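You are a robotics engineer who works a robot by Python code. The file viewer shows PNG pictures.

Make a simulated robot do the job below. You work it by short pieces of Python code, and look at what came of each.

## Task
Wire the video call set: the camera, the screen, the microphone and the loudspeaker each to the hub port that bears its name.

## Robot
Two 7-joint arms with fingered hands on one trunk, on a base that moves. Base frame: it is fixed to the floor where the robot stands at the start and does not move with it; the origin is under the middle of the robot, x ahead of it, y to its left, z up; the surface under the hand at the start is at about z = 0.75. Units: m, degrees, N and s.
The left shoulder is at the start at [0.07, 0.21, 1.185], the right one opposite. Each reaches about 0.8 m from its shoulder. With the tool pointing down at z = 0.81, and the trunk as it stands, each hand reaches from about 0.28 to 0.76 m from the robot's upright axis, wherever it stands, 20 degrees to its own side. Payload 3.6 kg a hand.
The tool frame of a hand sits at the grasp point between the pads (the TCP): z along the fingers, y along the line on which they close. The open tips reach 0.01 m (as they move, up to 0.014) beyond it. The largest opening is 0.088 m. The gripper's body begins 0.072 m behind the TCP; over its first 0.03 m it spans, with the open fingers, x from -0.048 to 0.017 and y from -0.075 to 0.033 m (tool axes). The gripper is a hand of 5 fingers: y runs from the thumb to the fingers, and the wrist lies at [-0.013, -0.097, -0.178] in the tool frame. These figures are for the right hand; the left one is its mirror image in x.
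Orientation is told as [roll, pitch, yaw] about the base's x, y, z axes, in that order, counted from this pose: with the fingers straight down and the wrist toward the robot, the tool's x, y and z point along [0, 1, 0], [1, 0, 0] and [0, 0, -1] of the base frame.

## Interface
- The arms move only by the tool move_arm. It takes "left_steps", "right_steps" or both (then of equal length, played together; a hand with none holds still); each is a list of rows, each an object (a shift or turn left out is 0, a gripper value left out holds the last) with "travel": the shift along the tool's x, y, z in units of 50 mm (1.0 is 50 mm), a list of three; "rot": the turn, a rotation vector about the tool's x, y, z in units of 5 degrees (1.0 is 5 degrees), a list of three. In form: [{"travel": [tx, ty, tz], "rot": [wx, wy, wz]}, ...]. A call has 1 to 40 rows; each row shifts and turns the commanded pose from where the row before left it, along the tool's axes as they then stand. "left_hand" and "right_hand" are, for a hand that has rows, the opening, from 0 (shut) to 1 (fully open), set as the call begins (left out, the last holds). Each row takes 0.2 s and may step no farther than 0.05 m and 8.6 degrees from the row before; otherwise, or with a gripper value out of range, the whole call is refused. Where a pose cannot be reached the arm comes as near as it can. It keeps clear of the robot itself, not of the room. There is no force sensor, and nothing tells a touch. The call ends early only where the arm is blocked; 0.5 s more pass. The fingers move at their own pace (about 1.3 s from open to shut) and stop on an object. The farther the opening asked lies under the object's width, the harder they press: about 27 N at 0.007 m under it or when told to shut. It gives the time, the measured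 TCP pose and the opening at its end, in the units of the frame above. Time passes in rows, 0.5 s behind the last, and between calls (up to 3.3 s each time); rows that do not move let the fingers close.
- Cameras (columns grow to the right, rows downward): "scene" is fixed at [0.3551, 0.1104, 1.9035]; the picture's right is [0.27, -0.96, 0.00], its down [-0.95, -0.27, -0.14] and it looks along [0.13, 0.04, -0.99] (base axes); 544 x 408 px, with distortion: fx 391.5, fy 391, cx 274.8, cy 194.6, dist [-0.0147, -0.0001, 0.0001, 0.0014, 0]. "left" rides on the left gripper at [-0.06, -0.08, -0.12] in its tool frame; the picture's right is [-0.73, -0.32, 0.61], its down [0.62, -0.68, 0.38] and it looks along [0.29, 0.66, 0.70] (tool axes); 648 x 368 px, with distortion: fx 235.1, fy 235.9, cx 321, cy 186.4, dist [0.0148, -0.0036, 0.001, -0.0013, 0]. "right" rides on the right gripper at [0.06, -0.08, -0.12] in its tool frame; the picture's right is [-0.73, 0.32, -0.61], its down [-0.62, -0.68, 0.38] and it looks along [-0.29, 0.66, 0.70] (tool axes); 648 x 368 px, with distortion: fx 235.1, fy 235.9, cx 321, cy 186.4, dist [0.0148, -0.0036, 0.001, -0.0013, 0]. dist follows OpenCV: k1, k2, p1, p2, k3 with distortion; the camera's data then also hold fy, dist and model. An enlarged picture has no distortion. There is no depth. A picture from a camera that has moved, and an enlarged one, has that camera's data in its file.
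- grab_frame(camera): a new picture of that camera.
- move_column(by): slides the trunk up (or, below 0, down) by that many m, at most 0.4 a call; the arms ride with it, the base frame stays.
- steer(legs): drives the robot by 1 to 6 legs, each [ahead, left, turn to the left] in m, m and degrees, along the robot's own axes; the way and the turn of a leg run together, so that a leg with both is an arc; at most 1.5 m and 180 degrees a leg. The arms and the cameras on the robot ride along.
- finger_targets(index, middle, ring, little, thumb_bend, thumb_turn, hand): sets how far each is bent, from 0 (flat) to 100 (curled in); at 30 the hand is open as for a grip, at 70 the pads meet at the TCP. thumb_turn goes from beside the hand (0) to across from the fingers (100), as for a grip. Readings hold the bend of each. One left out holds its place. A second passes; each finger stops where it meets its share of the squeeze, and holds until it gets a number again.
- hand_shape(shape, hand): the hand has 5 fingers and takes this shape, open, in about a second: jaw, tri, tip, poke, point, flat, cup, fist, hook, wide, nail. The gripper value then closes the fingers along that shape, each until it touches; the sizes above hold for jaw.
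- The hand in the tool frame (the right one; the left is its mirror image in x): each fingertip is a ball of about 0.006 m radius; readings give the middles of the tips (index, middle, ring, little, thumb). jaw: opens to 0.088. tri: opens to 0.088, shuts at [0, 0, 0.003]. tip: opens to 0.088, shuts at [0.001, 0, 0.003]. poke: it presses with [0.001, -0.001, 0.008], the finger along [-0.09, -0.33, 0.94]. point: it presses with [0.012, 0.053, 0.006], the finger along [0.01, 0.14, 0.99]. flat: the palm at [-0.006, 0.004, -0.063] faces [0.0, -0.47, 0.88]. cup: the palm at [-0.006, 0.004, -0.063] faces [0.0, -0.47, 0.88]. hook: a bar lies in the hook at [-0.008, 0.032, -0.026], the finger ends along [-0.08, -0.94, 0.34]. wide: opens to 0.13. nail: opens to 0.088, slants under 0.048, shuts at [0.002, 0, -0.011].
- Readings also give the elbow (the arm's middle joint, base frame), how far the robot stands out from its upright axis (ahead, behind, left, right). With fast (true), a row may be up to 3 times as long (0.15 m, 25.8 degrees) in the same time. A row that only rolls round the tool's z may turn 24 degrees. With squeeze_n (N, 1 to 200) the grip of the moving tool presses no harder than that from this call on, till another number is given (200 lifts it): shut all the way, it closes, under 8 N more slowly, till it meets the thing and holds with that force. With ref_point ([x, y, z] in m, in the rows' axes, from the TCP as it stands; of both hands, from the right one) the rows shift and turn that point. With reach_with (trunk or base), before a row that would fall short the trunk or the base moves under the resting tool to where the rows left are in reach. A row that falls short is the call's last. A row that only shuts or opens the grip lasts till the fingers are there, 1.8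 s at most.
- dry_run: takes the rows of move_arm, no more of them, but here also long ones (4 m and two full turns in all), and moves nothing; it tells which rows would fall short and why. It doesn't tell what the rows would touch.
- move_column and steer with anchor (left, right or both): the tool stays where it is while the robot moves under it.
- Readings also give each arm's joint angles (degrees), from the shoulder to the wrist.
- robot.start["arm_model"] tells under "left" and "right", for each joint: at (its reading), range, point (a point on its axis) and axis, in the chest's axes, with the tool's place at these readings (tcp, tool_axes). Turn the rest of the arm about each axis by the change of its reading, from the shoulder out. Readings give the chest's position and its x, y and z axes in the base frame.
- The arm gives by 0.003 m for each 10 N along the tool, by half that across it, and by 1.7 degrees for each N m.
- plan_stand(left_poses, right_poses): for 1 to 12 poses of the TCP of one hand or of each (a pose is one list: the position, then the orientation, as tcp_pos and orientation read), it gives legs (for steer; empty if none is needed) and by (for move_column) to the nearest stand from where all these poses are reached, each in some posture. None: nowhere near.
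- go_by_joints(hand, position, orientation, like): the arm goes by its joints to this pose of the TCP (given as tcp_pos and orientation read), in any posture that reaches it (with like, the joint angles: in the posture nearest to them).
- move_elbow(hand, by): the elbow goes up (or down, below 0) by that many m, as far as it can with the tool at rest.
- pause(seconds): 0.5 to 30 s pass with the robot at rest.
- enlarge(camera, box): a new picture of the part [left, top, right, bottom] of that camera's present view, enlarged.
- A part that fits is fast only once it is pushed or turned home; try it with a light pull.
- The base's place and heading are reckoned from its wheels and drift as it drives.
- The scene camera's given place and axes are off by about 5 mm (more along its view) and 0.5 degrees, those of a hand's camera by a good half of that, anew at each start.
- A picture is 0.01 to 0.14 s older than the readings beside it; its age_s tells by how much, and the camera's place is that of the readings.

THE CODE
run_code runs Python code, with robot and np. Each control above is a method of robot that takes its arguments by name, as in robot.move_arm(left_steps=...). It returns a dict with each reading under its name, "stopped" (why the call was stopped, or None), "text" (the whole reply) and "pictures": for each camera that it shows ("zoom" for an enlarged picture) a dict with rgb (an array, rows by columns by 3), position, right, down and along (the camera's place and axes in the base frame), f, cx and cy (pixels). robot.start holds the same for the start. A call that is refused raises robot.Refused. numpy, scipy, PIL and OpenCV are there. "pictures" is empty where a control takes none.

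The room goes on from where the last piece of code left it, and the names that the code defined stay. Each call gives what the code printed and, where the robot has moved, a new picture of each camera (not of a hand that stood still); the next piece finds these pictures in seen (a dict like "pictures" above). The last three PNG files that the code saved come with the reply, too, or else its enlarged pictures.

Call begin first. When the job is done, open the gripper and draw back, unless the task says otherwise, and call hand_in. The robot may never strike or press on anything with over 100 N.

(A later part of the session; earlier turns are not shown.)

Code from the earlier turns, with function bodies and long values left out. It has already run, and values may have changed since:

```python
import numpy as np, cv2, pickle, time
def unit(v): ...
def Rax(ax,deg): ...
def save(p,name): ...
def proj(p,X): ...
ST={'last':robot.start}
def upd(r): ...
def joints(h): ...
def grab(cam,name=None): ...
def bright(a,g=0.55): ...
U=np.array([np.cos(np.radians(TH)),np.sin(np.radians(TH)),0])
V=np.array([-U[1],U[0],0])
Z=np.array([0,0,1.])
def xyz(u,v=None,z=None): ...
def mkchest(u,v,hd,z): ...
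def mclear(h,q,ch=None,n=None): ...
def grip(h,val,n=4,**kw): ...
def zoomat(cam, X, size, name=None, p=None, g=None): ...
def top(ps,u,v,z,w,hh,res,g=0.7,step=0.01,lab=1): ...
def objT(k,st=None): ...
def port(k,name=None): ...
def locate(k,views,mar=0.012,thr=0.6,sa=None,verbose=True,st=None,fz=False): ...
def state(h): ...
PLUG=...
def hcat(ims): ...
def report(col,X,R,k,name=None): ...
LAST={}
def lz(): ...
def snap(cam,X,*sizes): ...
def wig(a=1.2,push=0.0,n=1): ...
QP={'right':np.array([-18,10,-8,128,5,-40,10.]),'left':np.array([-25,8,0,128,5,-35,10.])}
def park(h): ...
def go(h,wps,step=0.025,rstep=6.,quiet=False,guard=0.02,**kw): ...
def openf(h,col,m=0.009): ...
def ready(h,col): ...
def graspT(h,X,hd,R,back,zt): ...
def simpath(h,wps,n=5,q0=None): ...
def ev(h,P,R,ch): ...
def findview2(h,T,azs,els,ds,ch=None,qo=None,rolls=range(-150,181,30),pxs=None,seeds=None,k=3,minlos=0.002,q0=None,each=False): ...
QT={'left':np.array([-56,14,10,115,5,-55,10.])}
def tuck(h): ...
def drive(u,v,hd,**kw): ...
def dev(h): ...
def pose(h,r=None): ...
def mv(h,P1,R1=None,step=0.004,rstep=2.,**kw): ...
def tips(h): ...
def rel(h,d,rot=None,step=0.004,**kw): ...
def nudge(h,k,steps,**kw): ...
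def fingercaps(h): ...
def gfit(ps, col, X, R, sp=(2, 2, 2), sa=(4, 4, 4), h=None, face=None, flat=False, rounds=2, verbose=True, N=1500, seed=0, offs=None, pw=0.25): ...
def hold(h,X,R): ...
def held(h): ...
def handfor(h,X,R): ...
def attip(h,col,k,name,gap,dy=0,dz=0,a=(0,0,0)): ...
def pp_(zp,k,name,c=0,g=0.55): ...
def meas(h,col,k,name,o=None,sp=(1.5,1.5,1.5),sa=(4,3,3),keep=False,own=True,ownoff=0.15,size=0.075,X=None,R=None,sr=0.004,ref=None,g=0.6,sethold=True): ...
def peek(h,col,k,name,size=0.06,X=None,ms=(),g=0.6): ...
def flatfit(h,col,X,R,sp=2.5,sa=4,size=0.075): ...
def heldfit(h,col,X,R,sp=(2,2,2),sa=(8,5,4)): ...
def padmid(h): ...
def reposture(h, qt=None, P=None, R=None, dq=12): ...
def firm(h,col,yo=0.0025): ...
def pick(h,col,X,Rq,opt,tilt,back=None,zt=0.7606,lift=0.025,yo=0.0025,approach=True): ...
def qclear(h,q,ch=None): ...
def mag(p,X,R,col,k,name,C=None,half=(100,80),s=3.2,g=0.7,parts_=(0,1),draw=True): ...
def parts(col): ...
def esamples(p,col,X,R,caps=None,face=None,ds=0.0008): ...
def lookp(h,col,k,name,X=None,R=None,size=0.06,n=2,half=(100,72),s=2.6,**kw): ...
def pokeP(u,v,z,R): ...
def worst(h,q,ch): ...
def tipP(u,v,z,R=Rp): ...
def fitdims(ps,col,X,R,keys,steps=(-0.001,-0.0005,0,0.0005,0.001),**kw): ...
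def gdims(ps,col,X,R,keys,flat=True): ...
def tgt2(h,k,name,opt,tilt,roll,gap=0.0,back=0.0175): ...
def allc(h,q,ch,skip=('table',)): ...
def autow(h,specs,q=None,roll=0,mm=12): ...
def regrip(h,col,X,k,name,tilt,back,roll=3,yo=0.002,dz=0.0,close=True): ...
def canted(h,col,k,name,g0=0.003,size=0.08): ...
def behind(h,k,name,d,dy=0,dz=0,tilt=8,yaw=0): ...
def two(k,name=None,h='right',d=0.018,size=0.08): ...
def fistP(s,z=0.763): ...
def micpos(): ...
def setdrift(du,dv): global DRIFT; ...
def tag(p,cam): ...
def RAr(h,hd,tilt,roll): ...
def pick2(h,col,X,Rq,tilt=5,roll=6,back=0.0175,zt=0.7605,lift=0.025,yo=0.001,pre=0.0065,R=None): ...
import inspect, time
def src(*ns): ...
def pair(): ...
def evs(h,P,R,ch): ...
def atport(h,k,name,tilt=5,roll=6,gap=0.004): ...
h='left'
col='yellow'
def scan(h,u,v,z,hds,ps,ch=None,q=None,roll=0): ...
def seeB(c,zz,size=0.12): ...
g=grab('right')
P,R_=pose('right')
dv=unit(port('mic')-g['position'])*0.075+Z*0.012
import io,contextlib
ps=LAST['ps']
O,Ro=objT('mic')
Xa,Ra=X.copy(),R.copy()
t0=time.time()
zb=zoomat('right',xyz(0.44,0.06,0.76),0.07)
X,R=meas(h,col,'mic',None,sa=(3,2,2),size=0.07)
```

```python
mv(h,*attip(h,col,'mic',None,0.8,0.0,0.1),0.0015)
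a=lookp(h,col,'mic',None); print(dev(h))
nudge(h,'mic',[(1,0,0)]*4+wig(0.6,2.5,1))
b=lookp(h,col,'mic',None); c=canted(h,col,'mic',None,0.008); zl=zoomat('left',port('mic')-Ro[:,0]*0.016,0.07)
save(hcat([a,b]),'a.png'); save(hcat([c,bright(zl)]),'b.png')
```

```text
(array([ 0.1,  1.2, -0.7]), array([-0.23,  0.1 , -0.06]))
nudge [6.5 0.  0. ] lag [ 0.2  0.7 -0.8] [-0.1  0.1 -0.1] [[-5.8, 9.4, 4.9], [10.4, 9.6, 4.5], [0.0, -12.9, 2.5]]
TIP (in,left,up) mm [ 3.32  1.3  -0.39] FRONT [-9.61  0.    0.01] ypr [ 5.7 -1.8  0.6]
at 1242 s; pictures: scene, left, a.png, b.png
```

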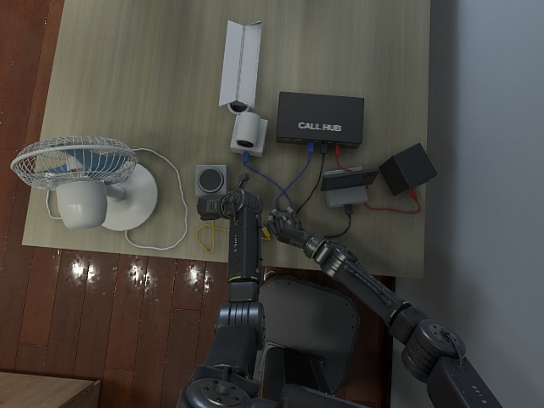

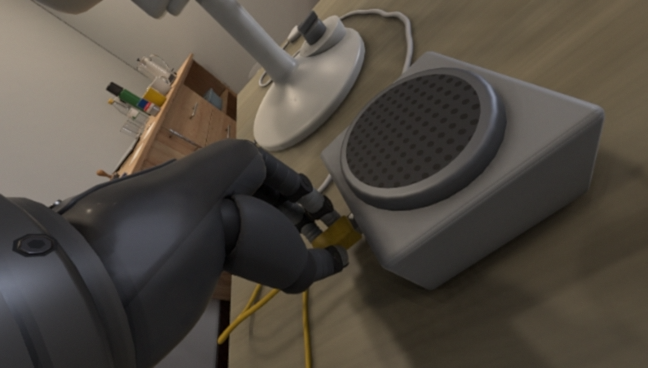

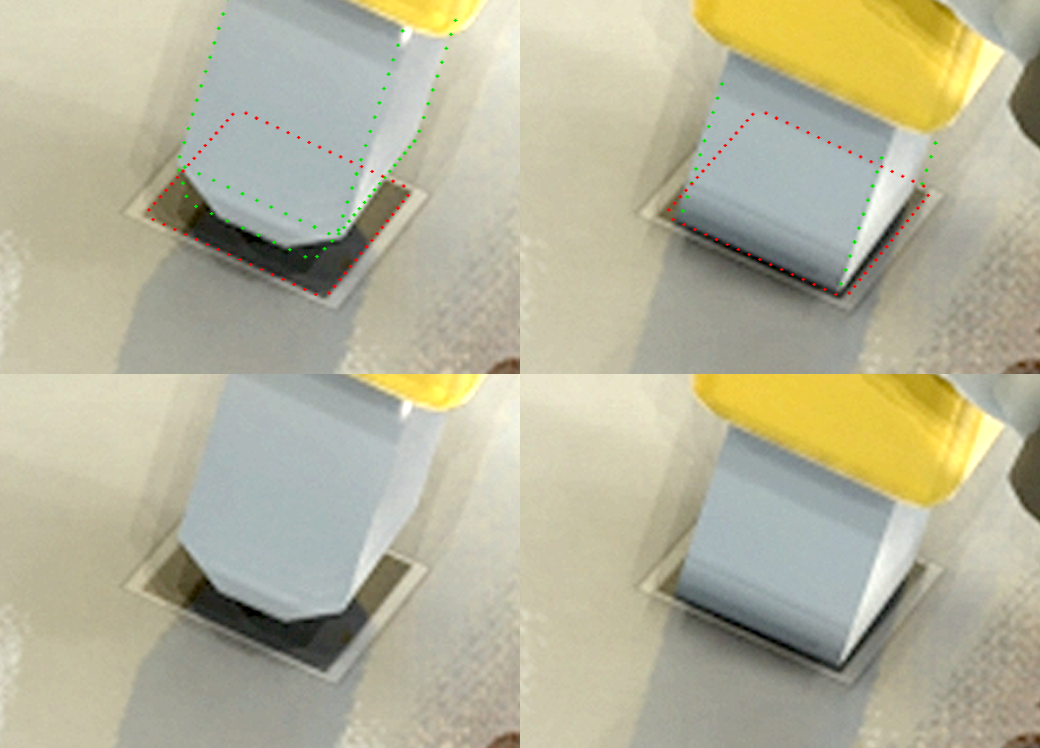

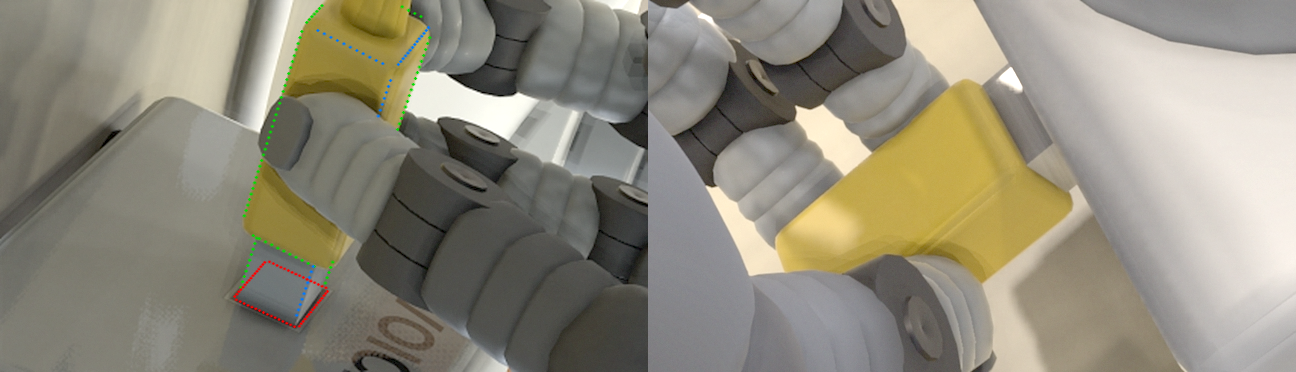

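```python
nudge(h,'mic',wig(0.7,5,2))
b=lookp(h,col,'mic',None); c=canted(h,col,'mic',None,0.005); zl=zoomat('left',port('mic')-Ro[:,0]*0.016,0.07)
save(hcat([b,np.vstack([c,bright(zl)])]),'a.png')
```

```text
nudge [5. 0. 0.] lag [-1.2  1.9 -0.4] [-0.1  0.1 -0.1] [[-5.8, 9.4, 4.9], [11.2, 9.3, 5.1], [1.6, -12.4, 3.0]]
TIP (in,left,up) mm [ 8.   -0.3   0.19] FRONT [-4.99  0.04  0.22] ypr [-1.5 -0.1  0.9]
at 1245 s; pictures: scene, left, a.png
```

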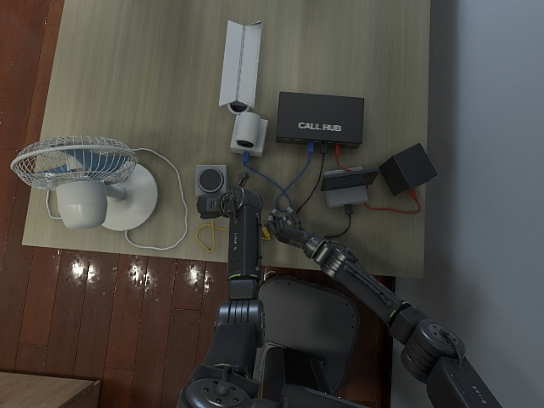

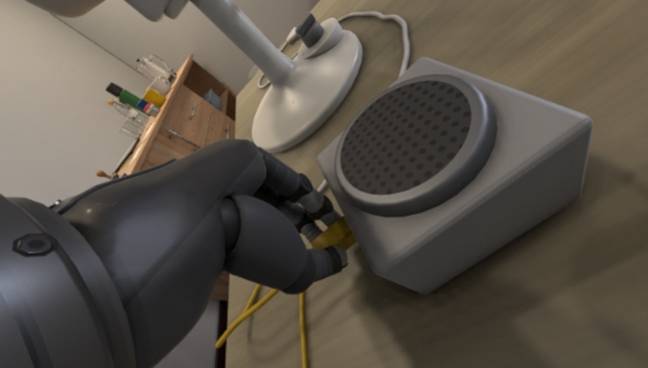

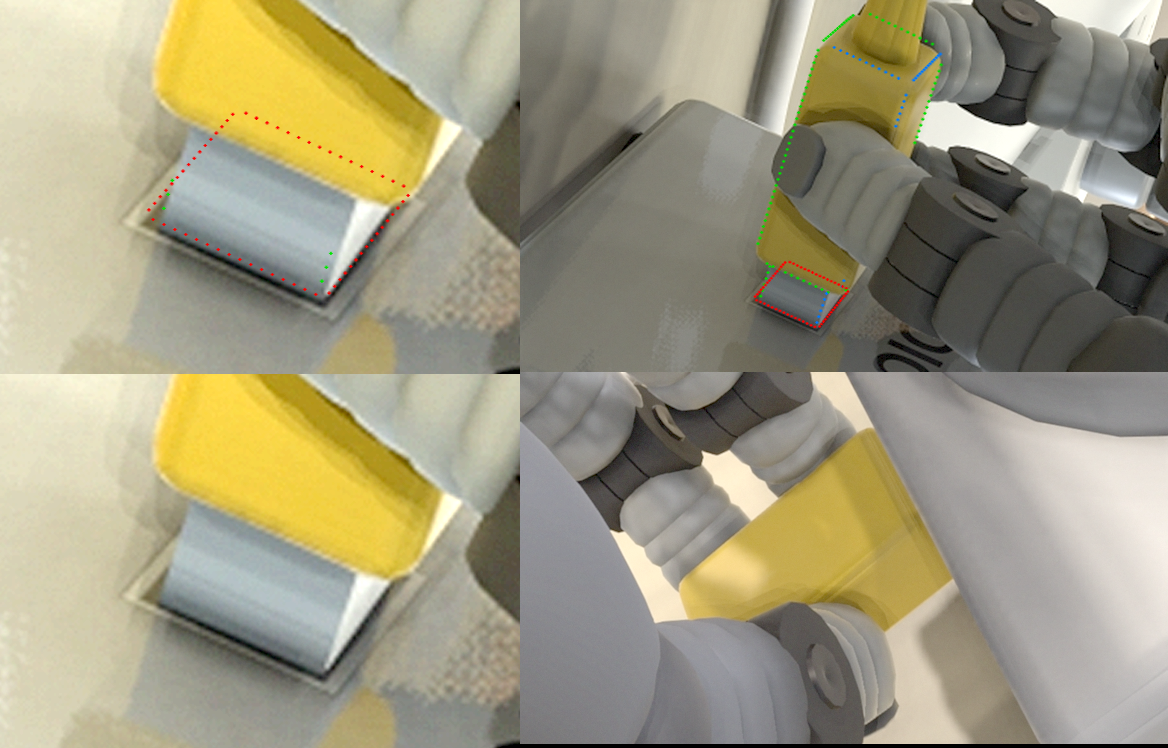

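```python
nudge(h,'mic',wig(0.7,2.5,1)); c=canted(h,col,'mic',None,0.004)
nudge(h,'mic',[(-1,0,0)]*2)
openf(h,col,0.005); print(tips(h))
nudge(h,'mic',[(-2,0,2)]*5+[(-2,0,3)]*8)
def pair(k,name=None,h='left',d=0.025,rot=None):
    o='left' if h=='right' else 'right'; C=port(k,name)-objT(k)[1][:,0]*d
    return hcat([upright(zoomat(o,C,0.10),C),bright(zoomat(h,C,0.09))])
def upright(z,C,g=0.7,out=(648,400)):
    a=proj(z,C); b=proj(z,C+Z*0.01); ang=np.degrees(np.arctan2(b[0]-a[0],-(b[1]-a[1])))
    M=cv2.getRotationMatrix2D((float(a[0]),float(a[1])),ang,1); M[:,2]+=np.array(out)/2-a
    return cv2.warpAffine(np.ascontiguousarray(bright(z,g)),M,out,flags=cv2.INTER_CUBIC)
save(pair('mic'),'a.png')
```

```text
nudge [ 2.5  0.  -0. ] lag [-3.6  1.3 -0.3] [-0.1  0.2  0. ] [[-5.8, 9.4, 4.9], [11.2, 9.3, 5.1], [1.6, -12.4, 3.0]]
TIP (in,left,up) mm [ 8.89  0.34 -0.05] FRONT [-4.1   0.04  0.18] ypr [ 1.3 -1.   0.9]
nudge [-2  0  0] lag [-2.   1.  -0.3] [-0.1  0.1  0. ] [[-5.8, 9.4, 4.9], [11.2, 9.3, 5.1], [1.6, -12.4, 3.0]]
[[-4.7, 19.5, 3.8], [10.4, 19.6, 4.2], [3.2, -18.3, 1.9]]
nudge [-26   0  34] lag [-1.   0.2  0.4] [-0.1  0.1 -0.1] [[-4.7, 19.5, 3.8], [10.4, 19.6, 4.2], [1.5, -17.6, 2.4]]
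at 1252 s; pictures: scene, left, a.png
```

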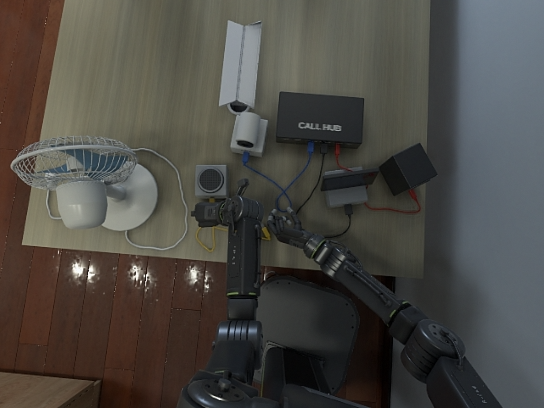

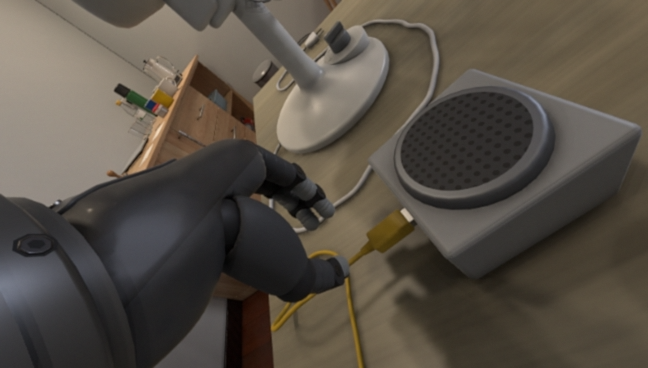

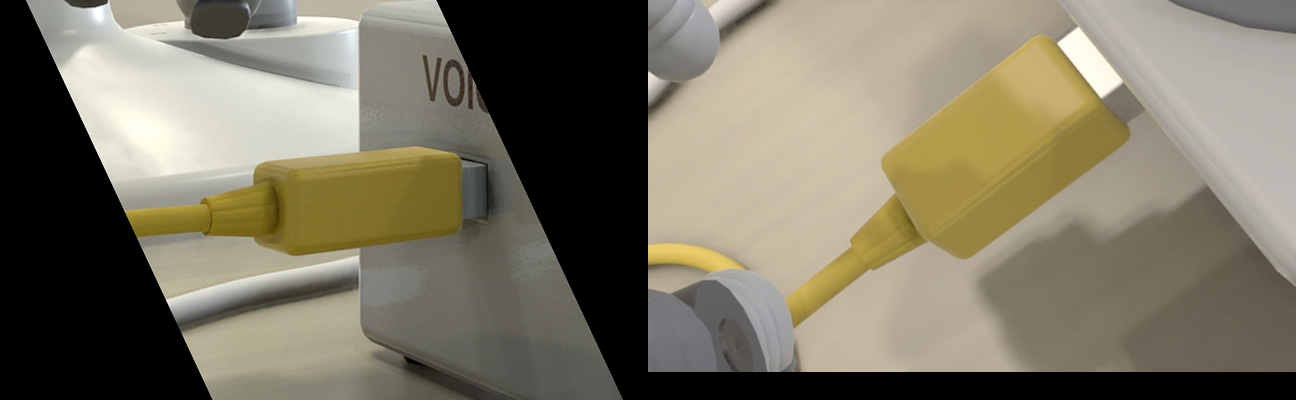

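```python
upd(robot.hand_shape(shape='tip',hand=h)); grip(h,0.17,1,squeeze_n=8); print(tips(h))
W=[behind(h,'mic',None,42,0,25)]; simpath(h,W); go(h,W,step=0.006,rstep=2)
mv(h,*behind(h,'mic',None,41.5,0,-0.5),0.003); a=pair('mic'); print(dev(h))
grip(h,0.04,1); print(tips(h)); save(np.vstack([a,pair('mic')]),'a.png')
```

```text
[[-0.1, 12.7, 2.7], [6.2, -3.7, -39.5], [-0.3, -14.1, 3.1]]
[0.472 0.214 0.812] [ -0.  -2.  20.  77. -41. -72. 103.] m9 (0.023, 'mic') err 0.0001
left at uvz [0.4721 0.2143 0.8125] err mm [ 0. -0.  0.] q [ -1.  -2.  19.  78. -40. -73. 103.] (0.137, 'mic')
(array([-1.2, -0.3,  0.7]), array([-0.11,  0.09, -0.1 ]))
[[-0.6, 8.4, 3.7], [7.2, -3.0, -39.7], [-0.7, -7.8, 1.6]]
at 1259 s; pictures: scene, left, a.png
```

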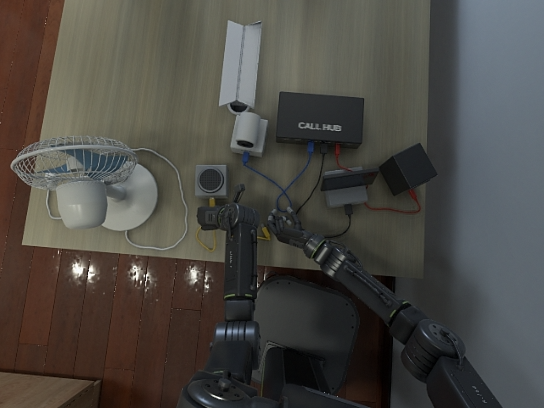

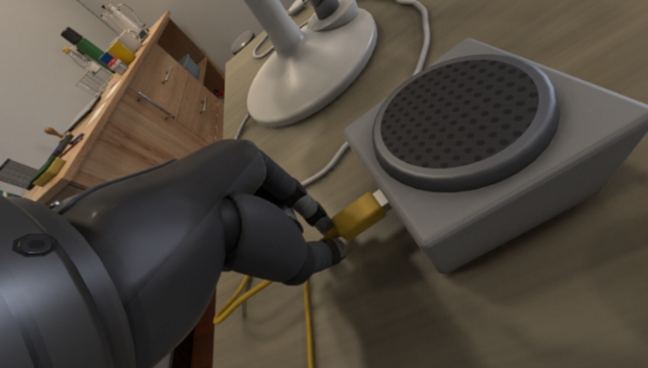

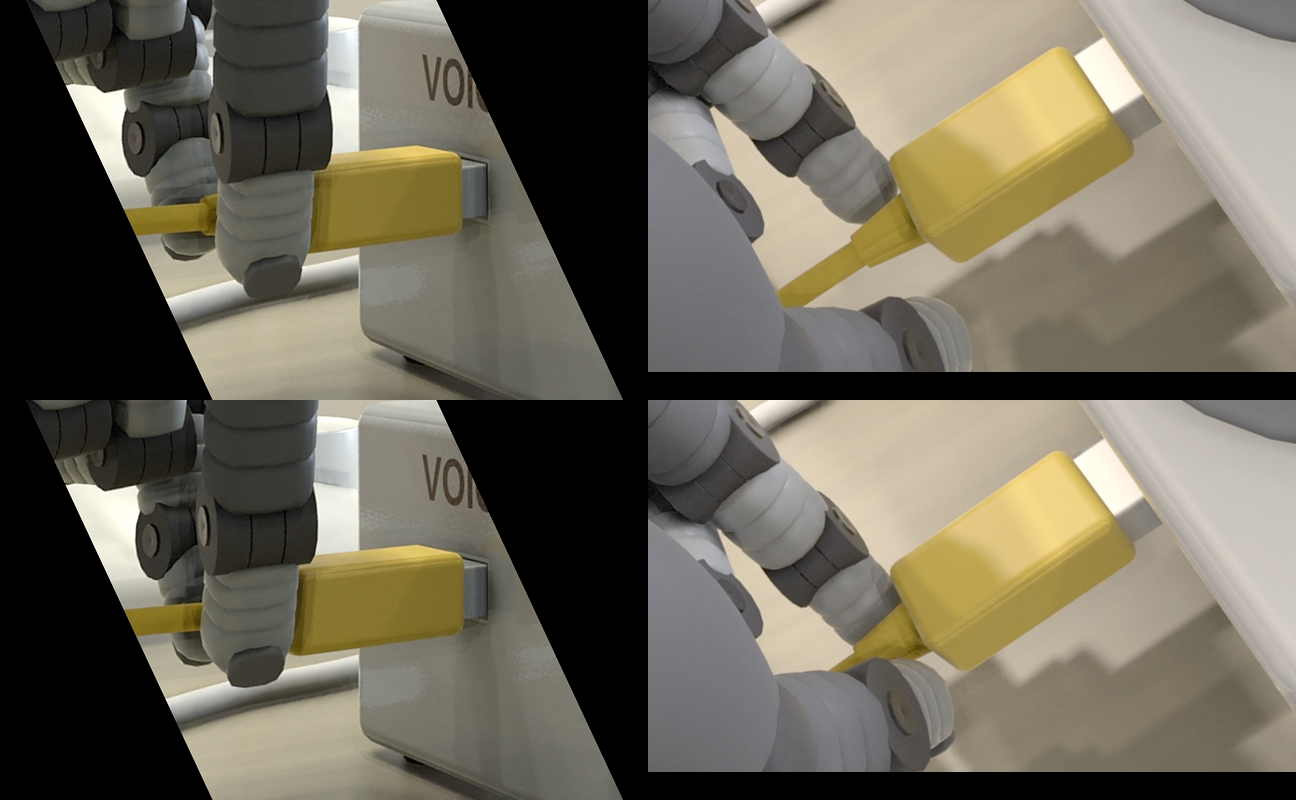

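```python
nudge(h,'mic',[(0.7,0.2,0.4)]*3+wig(0.9,5.5,2)); a=pair('mic')
nudge(h,'mic',wig(0.7,2.5,1)); save(np.vstack([a,pair('mic')]),'a.png')
```

```text
nudge [7.6 0.6 1.2] lag [-2.2  0.4 -1.2] [-0.   0.3  0.1] [[0.3, 10.5, 3.9], [5.6, -2.6, -40.8], [0.6, -6.9, 3.5]]
nudge [ 2.5  0.  -0. ] lag [-2.4 -0.  -0.7] [-0.   0.2  0.1] [[0.3, 10.5, 3.9], [5.6, -2.6, -40.8], [0.6, -6.9, 3.5]]
at 1265 s; pictures: scene, left, a.png
```

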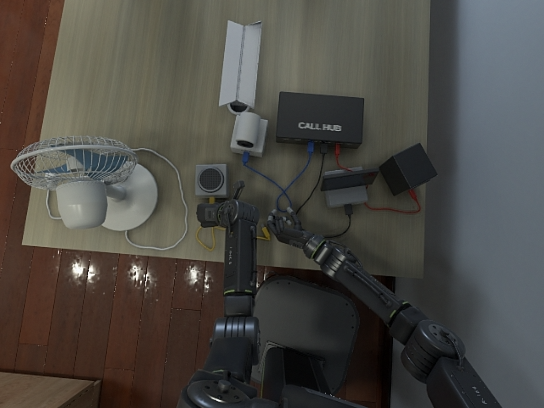

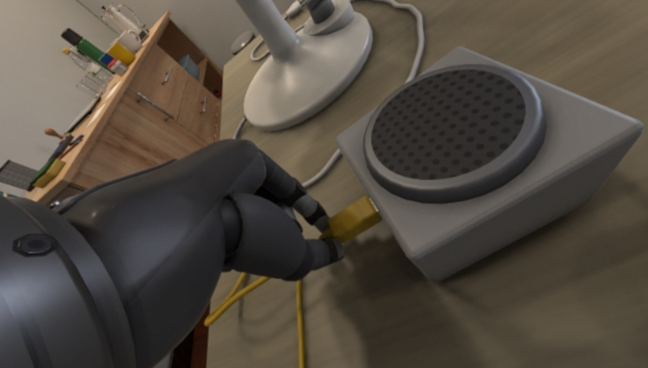

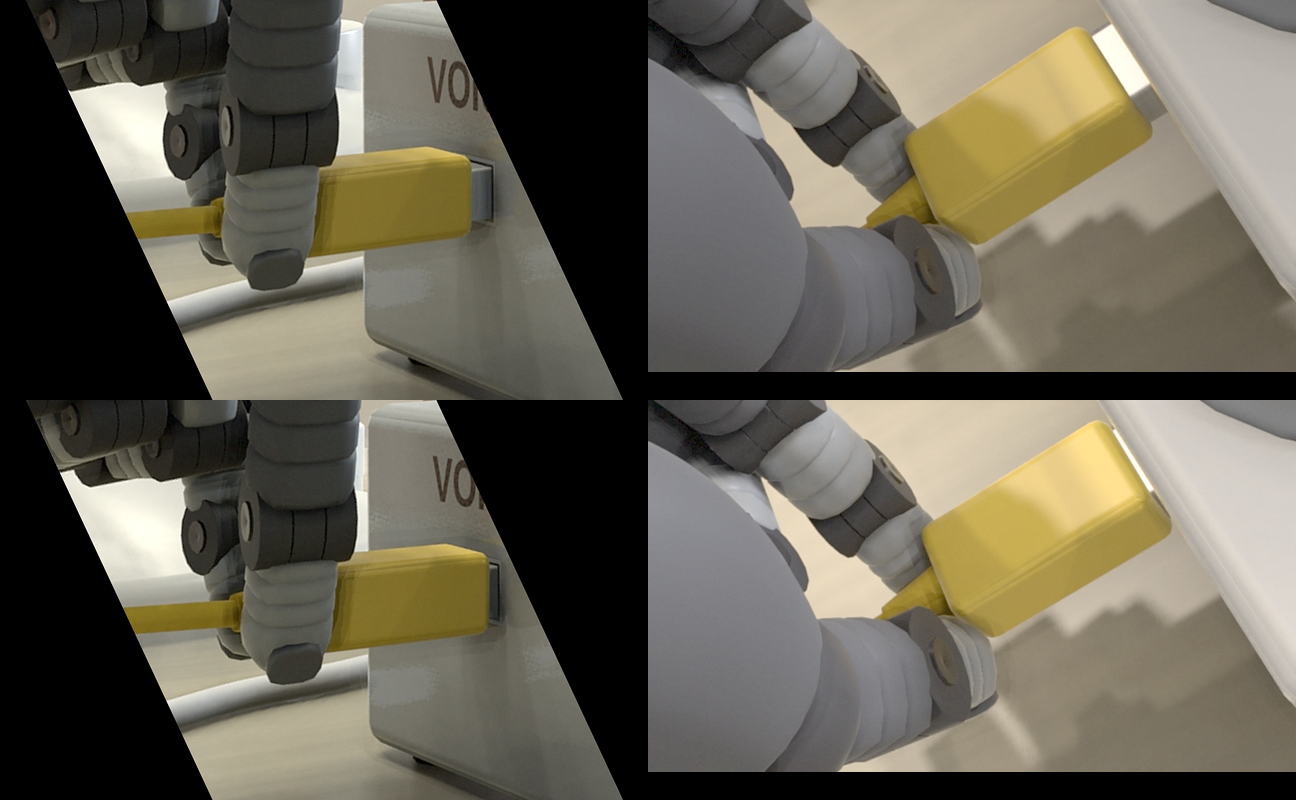

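```python
nudge(h,'mic',wig(0.7,2.5,2)); a=pair('mic',d=0.015)
nudge(h,'mic',wig(0.5,1.5,1)); save(np.vstack([a,pair('mic',d=0.015)]),'a.png')
```

```text
nudge [2.5 0.  0. ] lag [-2.5  1.   0.5] [-0.   0.3  0.1] [[0.3, 10.5, 3.9], [5.6, -2.6, -40.8], [0.6, -6.9, 3.5]]
nudge [1.5 0.  0. ] lag [-2.9 -1.5  0.2] [-0.   0.3  0.1] [[0.3, 10.5, 3.9], [5.6, -2.6, -40.8], [0.6, -6.9, 3.5]]
at 1270 s; pictures: scene, left, a.png
```

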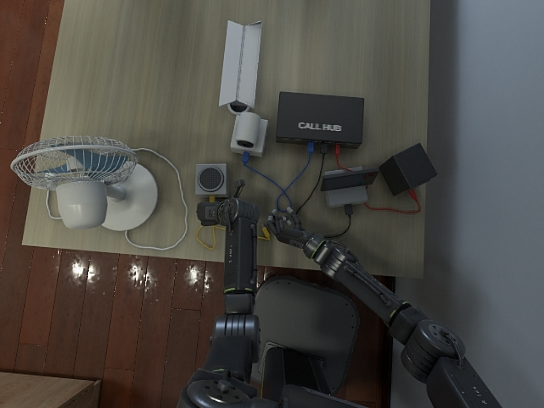

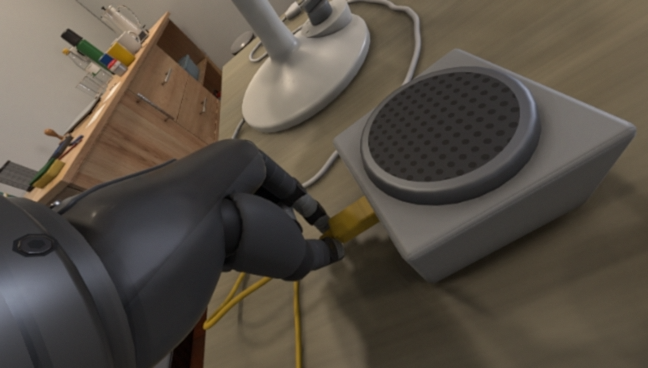

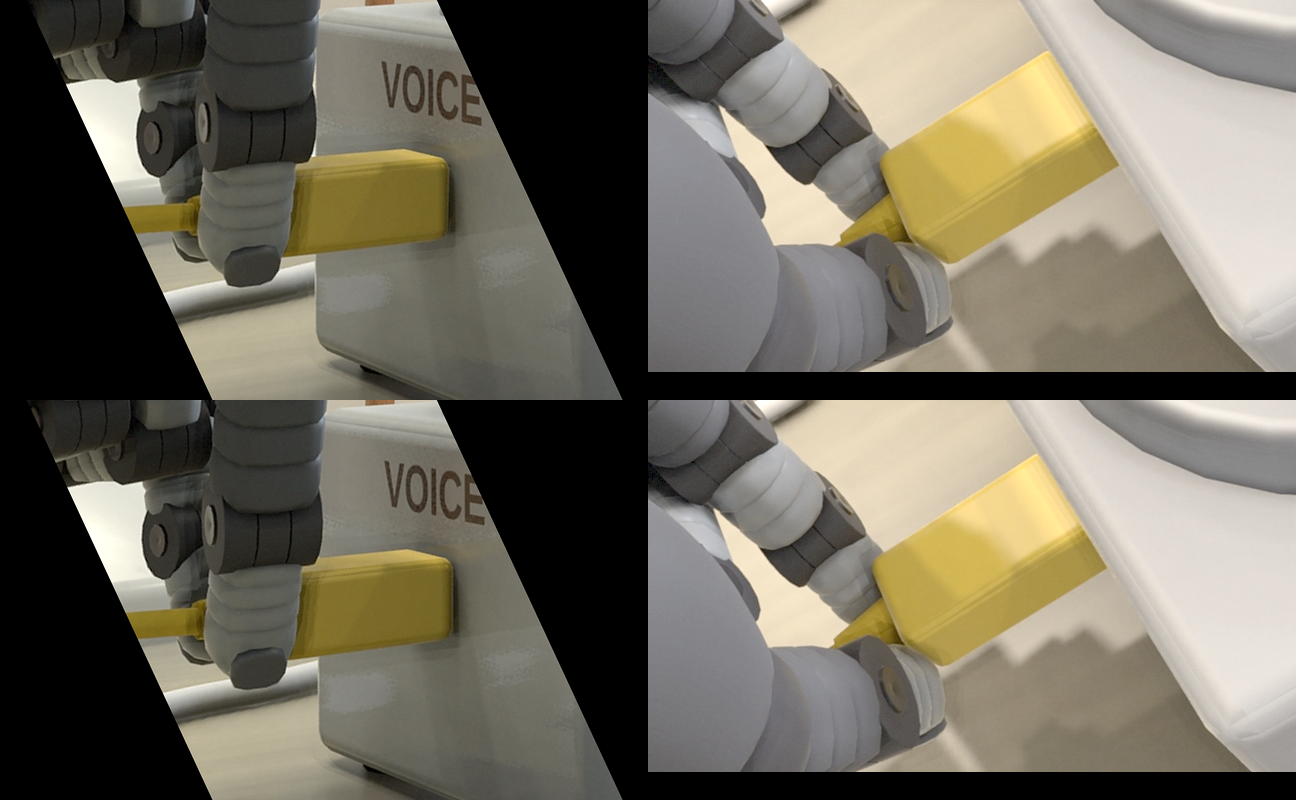

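```python
def joint(cam,k,name=None,size=0.035,n=2,sd=None,fwd=0.0):
    g=grab(cam); O,Ro=objT(k); sd=np.sign((g['position']-port(k,name))@Ro[:,1]); C=port(k,name)+Ro[:,1]*sd*0.006+Ro[:,0]*fwd
    zs=[zoomat(cam,C,0.055,p=g) for i in range(n)]; za=dict(zs[0]); za['rgb']=np.mean([np.asarray(z_['rgb']).astype(float) for z_ in zs],0).round().astype(np.uint8)
    im=upright(za,C,out=(260,260)); return cv2.resize(im,None,fx=2,fy=2,interpolation=cv2.INTER_CUBIC)
a=joint('right','mic',fwd=0.002)
nudge(h,'mic',wig(0.5,2,1)); b=joint('right','mic',fwd=0.002)
save(hcat([a,b]),'a.png')
```

```text
nudge [2. 0. 0.] lag [-2.1 -0.2 -0.6] [-0.   0.3  0.1] [[0.3, 10.5, 3.9], [5.6, -2.6, -40.8], [0.6, -6.9, 3.5]]
at 1272 s; pictures: scene, a.png
```

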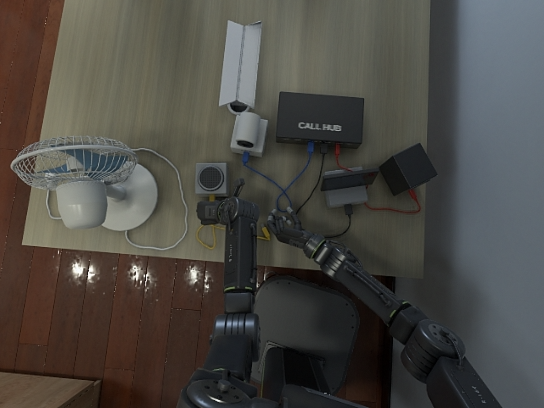

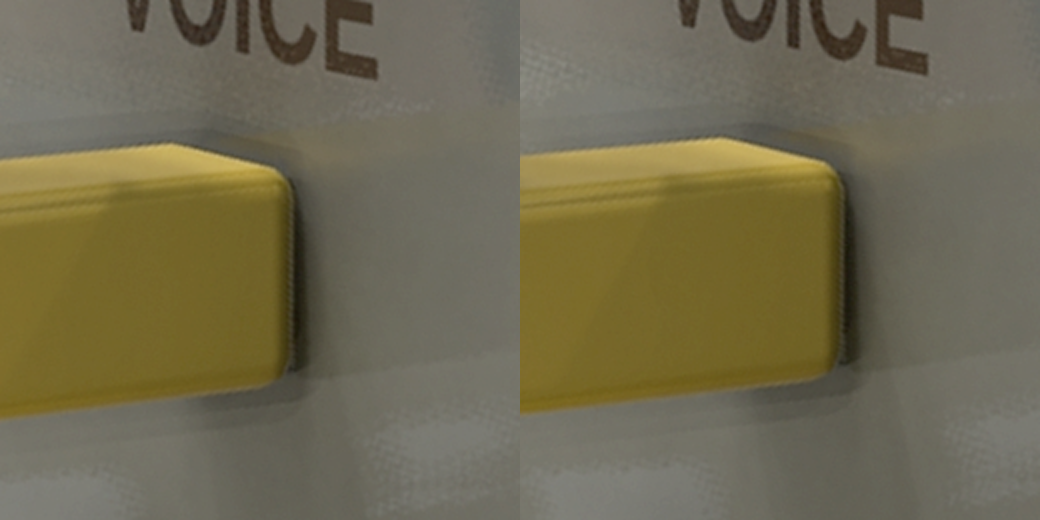

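```python
nudge(h,'mic',[(-1,0,0)]*5); grip(h,0.17,1); print(tips(h))
nudge(h,'mic',[(-0.3,0,3)]*4+[(-3,0,3)]*6)
v=snap('right',port('mic')+Z*0.008,0.1); vl=snap('left',port('mic')+Z*0.008,0.1)
zl=zoomat('left',port('mic'),0.04); print(Ro.T@(zl['position']-port('mic'))*1000)
save(hcat([joint('right','mic',fwd=0.004),bright(zl)]),'a.png'); locate('mic',[v]); state(h)
```

```text
nudge [-5  0  0] lag [ 0.1 -0.8 -0.2] [ 0.   0.1 -0.2] [[-0.5, 9.0, 3.7], [5.6, -2.6, -40.8], [0.5, -7.5, 3.6]]
[[-0.3, 12.7, 2.3], [7.1, -2.9, -39.4], [-0.5, -14.7, 3.3]]
nudge [-19.2   0.   30. ] lag [-0.6 -0.4 -0.7] [ 0.   0.1 -0.2] [[-0.3, 12.7, 2.3], [7.1, -2.9, -39.4], [-0.5, -14.7, 3.3]]
[ -6.4608 -74.5807 157.8582]
mic [0.5154 0.2065 4.8   ] moved mm [  1.  -11.3] deg 0.00 dz -0.0 txt/0:0.78,0.0
left uvz [0.4645 0.2142 0.8182] ori [ -8.   0. 106.] w 0.0148 q [ -3.  -2.  18.  81. -39. -74. 103.] clear (0.034, 'mic') arm (0.145, 'mic') chest z 1.392
at 1277 s; pictures: scene, left, a.png
```

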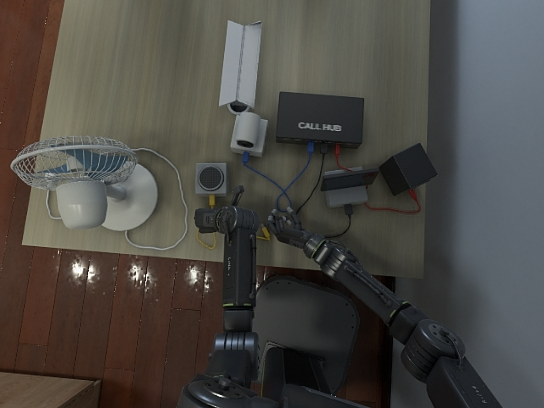

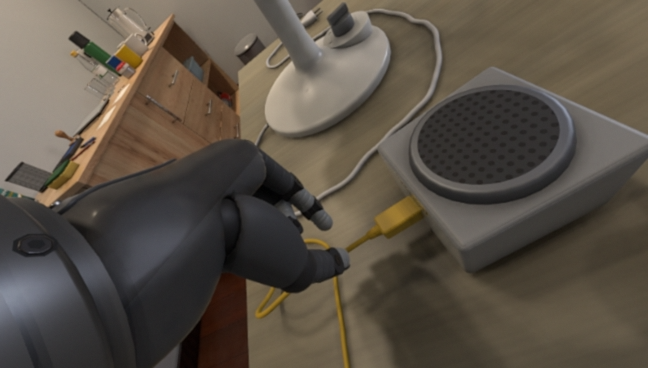

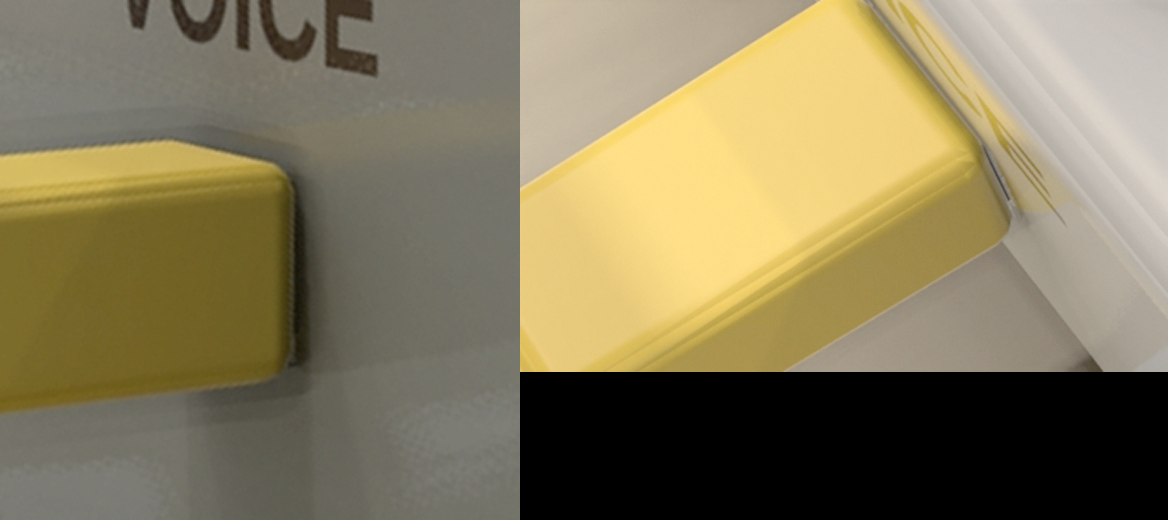

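```python
P,R_=pose('right'); go('right',[(P-dv*1.2+Z*0.06,R_)],step=0.015)
park('right')
rel(h,Z*0.04-U*0.02-V*0.01,step=0.012)
tuck('left')
gs=grab('scene'); z=zoomat('scene',xyz(0.45,0.14,0.76),0.36,p=gs); save(top([gs,z],0.47,0.12,0.76,0.44,0.33,0.0005,step=0.05),'a.png')
z2=zoomat('scene',xyz(0.43,0.06,0.76),0.12,p=gs); save(top([z2],0.43,0.06,0.762,0.1,0.08,0.000125,step=0.01,lab=2),'b.png')
```

```text
right at uvz [ 0.4414 -0.065   0.9187] err mm [0. 0. 0.] q [ 24.  19. -80.  80.  17.   8. -64.] (0.044, 'wall')
right goj legs 1 (0.044, 'wall') uvz [ 0.4341 -0.3427  1.0599] q [-18.   9.  -8. 128.   5. -40.   9.] dq 1 (0.089, 'body')
left rel [-20. -10.  40.] -> [0.4445 0.2042 0.8582] dev (array([-0.9, -1.7,  0.1]), array([-0.01,  0.1 , -0.2 ]))
left goj legs 1 (0.062, 'table') uvz [0.1747 0.2163 0.8348] q [-56.  14.  10. 115.   4. -55.  11.] dq 1 (0.143, 'body')
at 1287 s; pictures: scene, right, left, a.png, b.png
```

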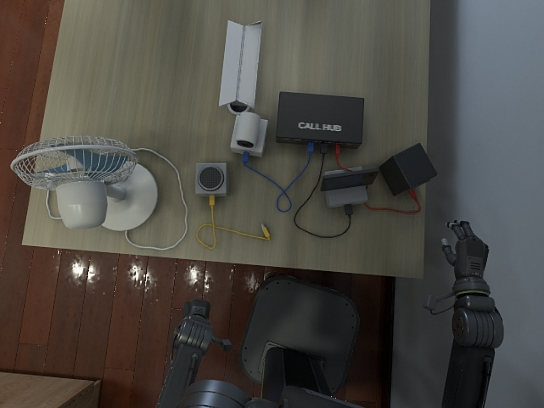

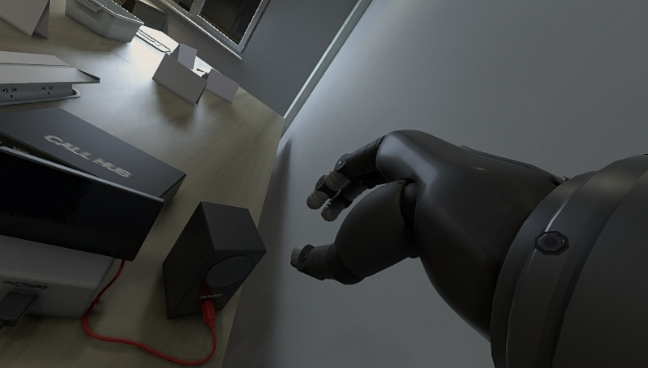

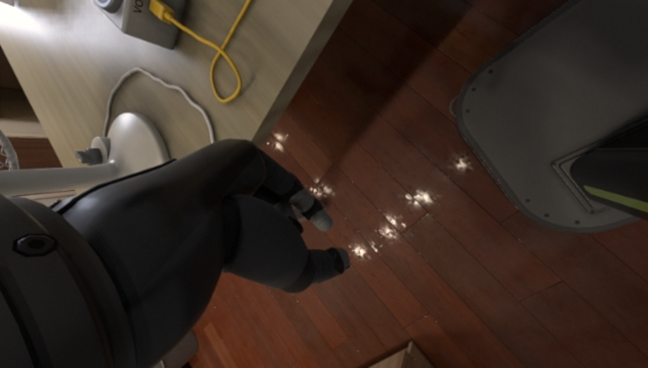

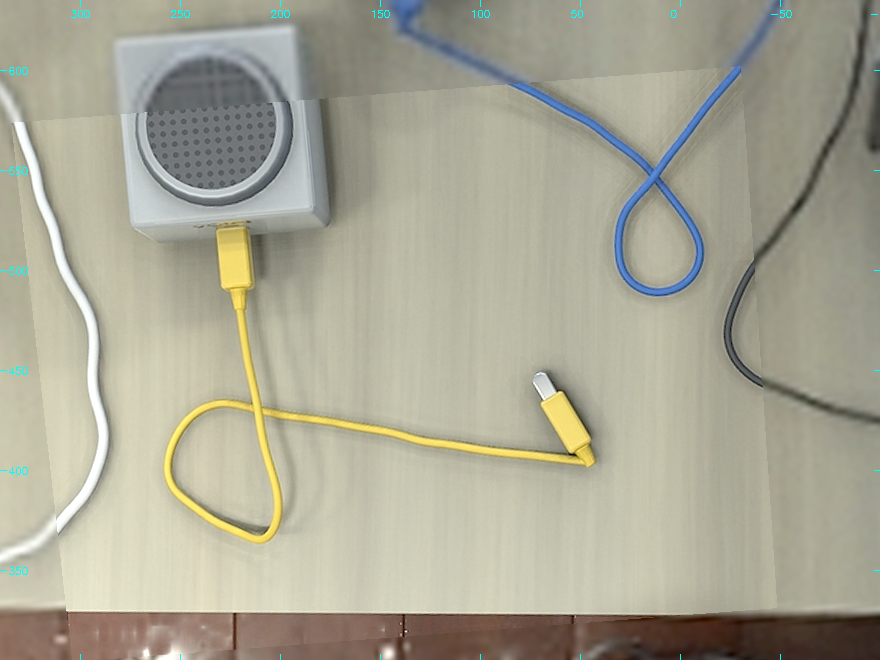

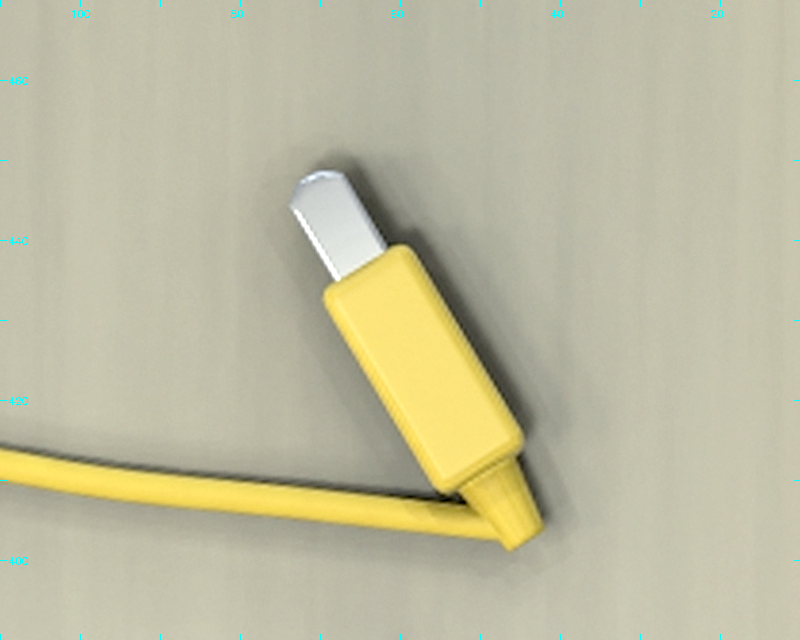

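```python
h='right'; XB=xyz(0.4375,0.064,0.7585); hB=30.
def pk(h,X,hd,tilt,roll,zt): 
    R=RAr(h,hd,tilt,roll); return graspT(h,X,hd,R,0.0175,zt),R
for st,zc in[((0.03,-0.093,-13.3),1.39),((0.03,0.1,10),1.39),((0.08,0.15,10),1.39),((0.158,0.15,10),1.375),((0.158,0.15,10),1.4),((0.14,0.2,10),1.39),((0.14,0.18,20),1.39),((0.12,0.2,25),1.39),((0.15,0.23,0),1.39)]:
    ch=mkchest(*st,zc); print(st,zc,'left tuck',mclear('left',QT['left'],ch))
    print('    pick ',evs(h,*pk(h,XB,hB,5,4,0.763),ch))
    print('    roll ',evs(h,*pk(h,XB,hB,5,-55,0.775),ch))
    print('    hub  ',evs(h,*atport(h,'hub','MIC',5,4,0.003),ch))
```

```text
(0.03, -0.093, -13.3) 1.39 left tuck (0.143, 'table')
    pick  None
    roll  None
    hub   None
(0.03, 0.1, 10) 1.39 left tuck (0.255, 'table')
    pick  m9 arm0.126 [2, -11, -24, 56, -54, -72, 119] {}
    roll  m46 arm0.073 [41, 30, -101, 64, 82, -33, 106] {}
    hub   None
(0.08, 0.15, 10) 1.39 left tuck (0.211, 'table')
    pick  m13 arm0.126 [-12, -8, -18, 72, -58, -68, 113] {}
    roll  m47 arm0.073 [32, 41, -92, 76, 69, -33, 110] {}
    hub   None
(0.158, 0.15, 10) 1.375 left tuck (0.135, 'fanmotor')
    pick  m12 arm0.126 [-27, -11, -18, 83, 114, 66, -66] {}
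    roll  m44 arm0.073 [21, 47, -87, 92, 48, -35, 128] {}
    hub   m11 arm0.007 [58, 7, -135, 39, 75, -69, 160] {'hub': 0.001, 'cambarrel': 0.002}
(0.158, 0.15, 10) 1.4 left tuck (0.135, 'fanmotor')
    pick  m14 arm0.126 [-23, -8, -21, 75, -64, -67, 121] {}
    roll  m47 arm0.073 [18, 44, -84, 85, 50, -33, 122] {}
    hub   m9 arm0.007 [46, -2, -130, 12, 74, -65, 147] {'hub': 0.001, 'cambarrel': 0.003}
(0.14, 0.2, 10) 1.39 left tuck (0.153, 'fanmotor')
    pick  m17 arm0.126 [-25, -6, -14, 83, 120, 62, -68] {}
    roll  m52 arm0.073 [23, 50, -90, 85, 61, -29, 114] {}
    hub   m16 arm0.007 [51, 8, -127, 25, 70, -65, 149] {'hub': 0.001, 'cambarrel': 0.002}
(0.14, 0.18, 20) 1.39 left tuck (0.209, 'fanmotor')
    pick  m15 arm0.126 [-28, -7, -10, 85, 120, 65, -63] {}
    roll  m52 arm0.073 [4, 54, -69, 89, 53, -29, 119] {}
    hub   m14 arm0.007 [24, -8, 35, 45, -69, -66, 113] {'hub': 0.001, 'cambarrel': 0.002}
(0.12, 0.2, 25) 1.39 left tuck (0.256, 'fanmotor')
    pick  m17 arm0.126 [-29, -5, -5, 87, -55, -63, 116] {}
    roll  m57 arm0.073 [0, 58, -67, 87, 60, -23, 114] {}
    hub   m18 arm0.007 [25, -5, 46, 46, -70, -62, 109] {'hub': 0.001, 'cambarrel': 0.002}
(0.15, 0.23, 0) 1.39 left tuck (0.087, 'fanmotor')
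    pick  m19 arm0.126 [-23, 0, -21, 82, -57, -62, 110] {}
    roll  m48 arm0.073 [30, 46, -95, 81, 69, -32, 102] {}
    hub   None
at 1287 s; pictures: none, as the robot has not moved
```

```python
T=port('hub','MIC')-U*0.004
for st in[(0.12,0.2,25),(0.14,0.18,20),(0.14,0.2,10),(0.15,0.19,15)]:
    ch=mkchest(*st,1.392); e=ev(h,*atport(h,'hub','MIC',5,4,0.006),ch); print(st,e)
    findview2('left',T,[115,125,135,145],[10,16,24],[0.3,0.38,0.46],ch=ch,qo=e[2],q0=QP['left'],k=4,each=True,seeds=[np.array([25,17,-80,72,-60,35,-26.]),np.array([-11,-11,-20,62,67,-28,30.])])
```

```text
(0.12, 0.2, 25) (17.88538435865094, 0.007, array([ 24.1891,  -5.1146,  45.4848,  45.9323, -70.3128, -62.3119, 109.0879]))
1.11 (145, 24, 0.46, 0, (422, 80)) tcp [0.467 0.243 0.873] [-12.   0. -39.  90.   2. -28.  -4.] (0.057, 'mic') gap 0.114
1.08 (145, 16, 0.46, 30, (422, 80)) tcp [0.48  0.254 0.873] [-13.   2. -41.  83. -14.  -3. -14.] (0.05, 'mic') gap 0.125
1.08 (135, 24, 0.46, -90, (532, 150)) tcp [0.407 0.204 0.837] [-19.  -9. -23.  83.  25. -45.  59.] (0.059, 'fanmotor') gap 0.144
1.03 (145, 10, 0.46, 60, (422, 80)) tcp [0.475 0.244 0.888] [-17.  -3. -35.  75. -24.  21. -39.] (0.064, 'mic') gap 0.114
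(0.14, 0.18, 20) (14.351627331474115, 0.007, array([ 23.0493,  -8.6484,  35.2183,  45.4632, -68.6027, -65.9046, 112.8287]))
1.12 (145, 24, 0.46, 0, (422, 80)) tcp [0.467 0.243 0.873] [-17.   5. -35.  97.   3. -27.  -3.] (0.057, 'mic') gap 0.129
1.09 (145, 16, 0.46, 30, (422, 80)) tcp [0.48  0.254 0.873] [-18.   6. -35.  89. -14.  -2. -12.] (0.05, 'mic') gap 0.133
1.08 (135, 24, 0.46, -90, (532, 150)) tcp [0.407 0.204 0.837] [-24.  -4. -20.  89.  29. -44.  60.] (0.059, 'fanmotor') gap 0.159
1.04 (145, 10, 0.46, 30, (430, 150)) tcp [0.476 0.226 0.865] [-10.  10. -44.  73. -10.  27. -11.] (0.047, 'mic') gap 0.135
(0.14, 0.2, 10) (16.447225624862455, 0.007, array([  51.2103,    8.4601, -127.4001,   26.1993,   69.5843,  -64.5528,  150.124 ]))
1.14 (145, 24, 0.46, 0, (422, 80)) tcp [0.467 0.243 0.873] [-24.   1. -27. 100.  -3. -24.  -0.] (0.057, 'mic') gap 0.164
1.09 (145, 16, 0.46, 30, (422, 80)) tcp [0.48  0.254 0.873] [-26.   0. -25.  92. -19.   1. -13.] (0.05, 'mic') gap 0.166
1.09 (135, 24, 0.46, -90, (532, 150)) tcp [0.407 0.204 0.837] [-29.  -6. -15.  92.  28. -40.  62.] (0.059, 'fanmotor') gap 0.217
1.05 (145, 10, 0.46, 30, (430, 150)) tcp [0.476 0.226 0.865] [-18.   6. -32.  76. -13.  28. -13.] (0.047, 'mic') gap 0.164
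(0.15, 0.19, 15) (13.397091583154236, 0.007, array([ 22.9053,  -8.1868,  25.5123,  42.8155, -64.4144, -67.6029, 114.7684]))
1.13 (145, 24, 0.46, 0, (422, 80)) tcp [0.467 0.243 0.873] [-23.   4. -30. 100.  -1. -25.  -2.] (0.057, 'mic') gap 0.135
1.09 (145, 16, 0.46, 30, (422, 80)) tcp [0.48  0.254 0.873] [-24.   4. -30.  92. -16.   0. -14.] (0.05, 'mic') gap 0.136
1.09 (135, 24, 0.46, -90, (532, 150)) tcp [0.407 0.204 0.837] [-28.  -4. -18.  92.  29. -42.  61.] (0.059, 'fanmotor') gap 0.166
1.05 (145, 10, 0.46, 30, (430, 150)) tcp [0.476 0.226 0.865] [-16.   9. -38.  76. -12.  28. -13.] (0.047, 'mic') gap 0.138
at 1287 s; pictures: none, as the robot has not moved
```

```python
SR=(0.12,0.2,25)
for st in[(0.03,0.05,-13.3),(0.03,0.2,-13.3),(0.03,0.2,25),SR]:
    ch=mkchest(*st,1.392); print(st,mclear('right',joints('right'),ch),mclear('left',joints('left'),ch))
drive(0.03,0.2,25); drive(*SR); print(ST['last']['stopped'])
ready('right','yellow'); state('right'); state('left')
gs=grab('scene'); save(top([gs],0.55,0.15,0.76,0.8,0.6,0.001,step=0.05),'a.png')
```

```text
(0.03, 0.05, -13.3) (0.199, 'screen') (0.146, 'table')
(0.03, 0.2, -13.3) (0.192, 'screen') (0.14, 'fanmotor')
(0.03, 0.2, 25) (0.074, 'fanhead') (0.342, 'table')
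(0.12, 0.2, 25) (0.074, 'fanhead') (0.257, 'fanmotor')
base [ 0.0288  0.2035 24.4975] [-0.0082, 0.2005, 36.0]
base [ 0.1201  0.1998 24.9651] [0.0779, 0.2177, 36.1]
None
fing 54.6 56.0 [54.0, 54.0, 99.0, 100.0, 57.0, 100.0] [[4.8, 22.1, 3.4], [-9.1, 22.6, 3.3], [-0.1, -21.5, 2.9]]
right uvz [0.5931 0.2552 1.0605] ori [  8.2 -31.1  40.5] w 0.0306 q [-18.   9.  -8. 128.   5. -40.   9.] clear (0.076, 'fanhead') arm (0.166, 'fanhead') chest z 1.393
left uvz [0.044  0.5324 0.8354] ori [12.4 29.5 49. ] w 0.0148 q [-56.  14.  10. 115.   5. -55.  11.] clear (0.255, 'fanmotor') arm (0.255, 'fanmotor') chest z 1.393
at 1297 s; pictures: scene, right, left, a.png
```

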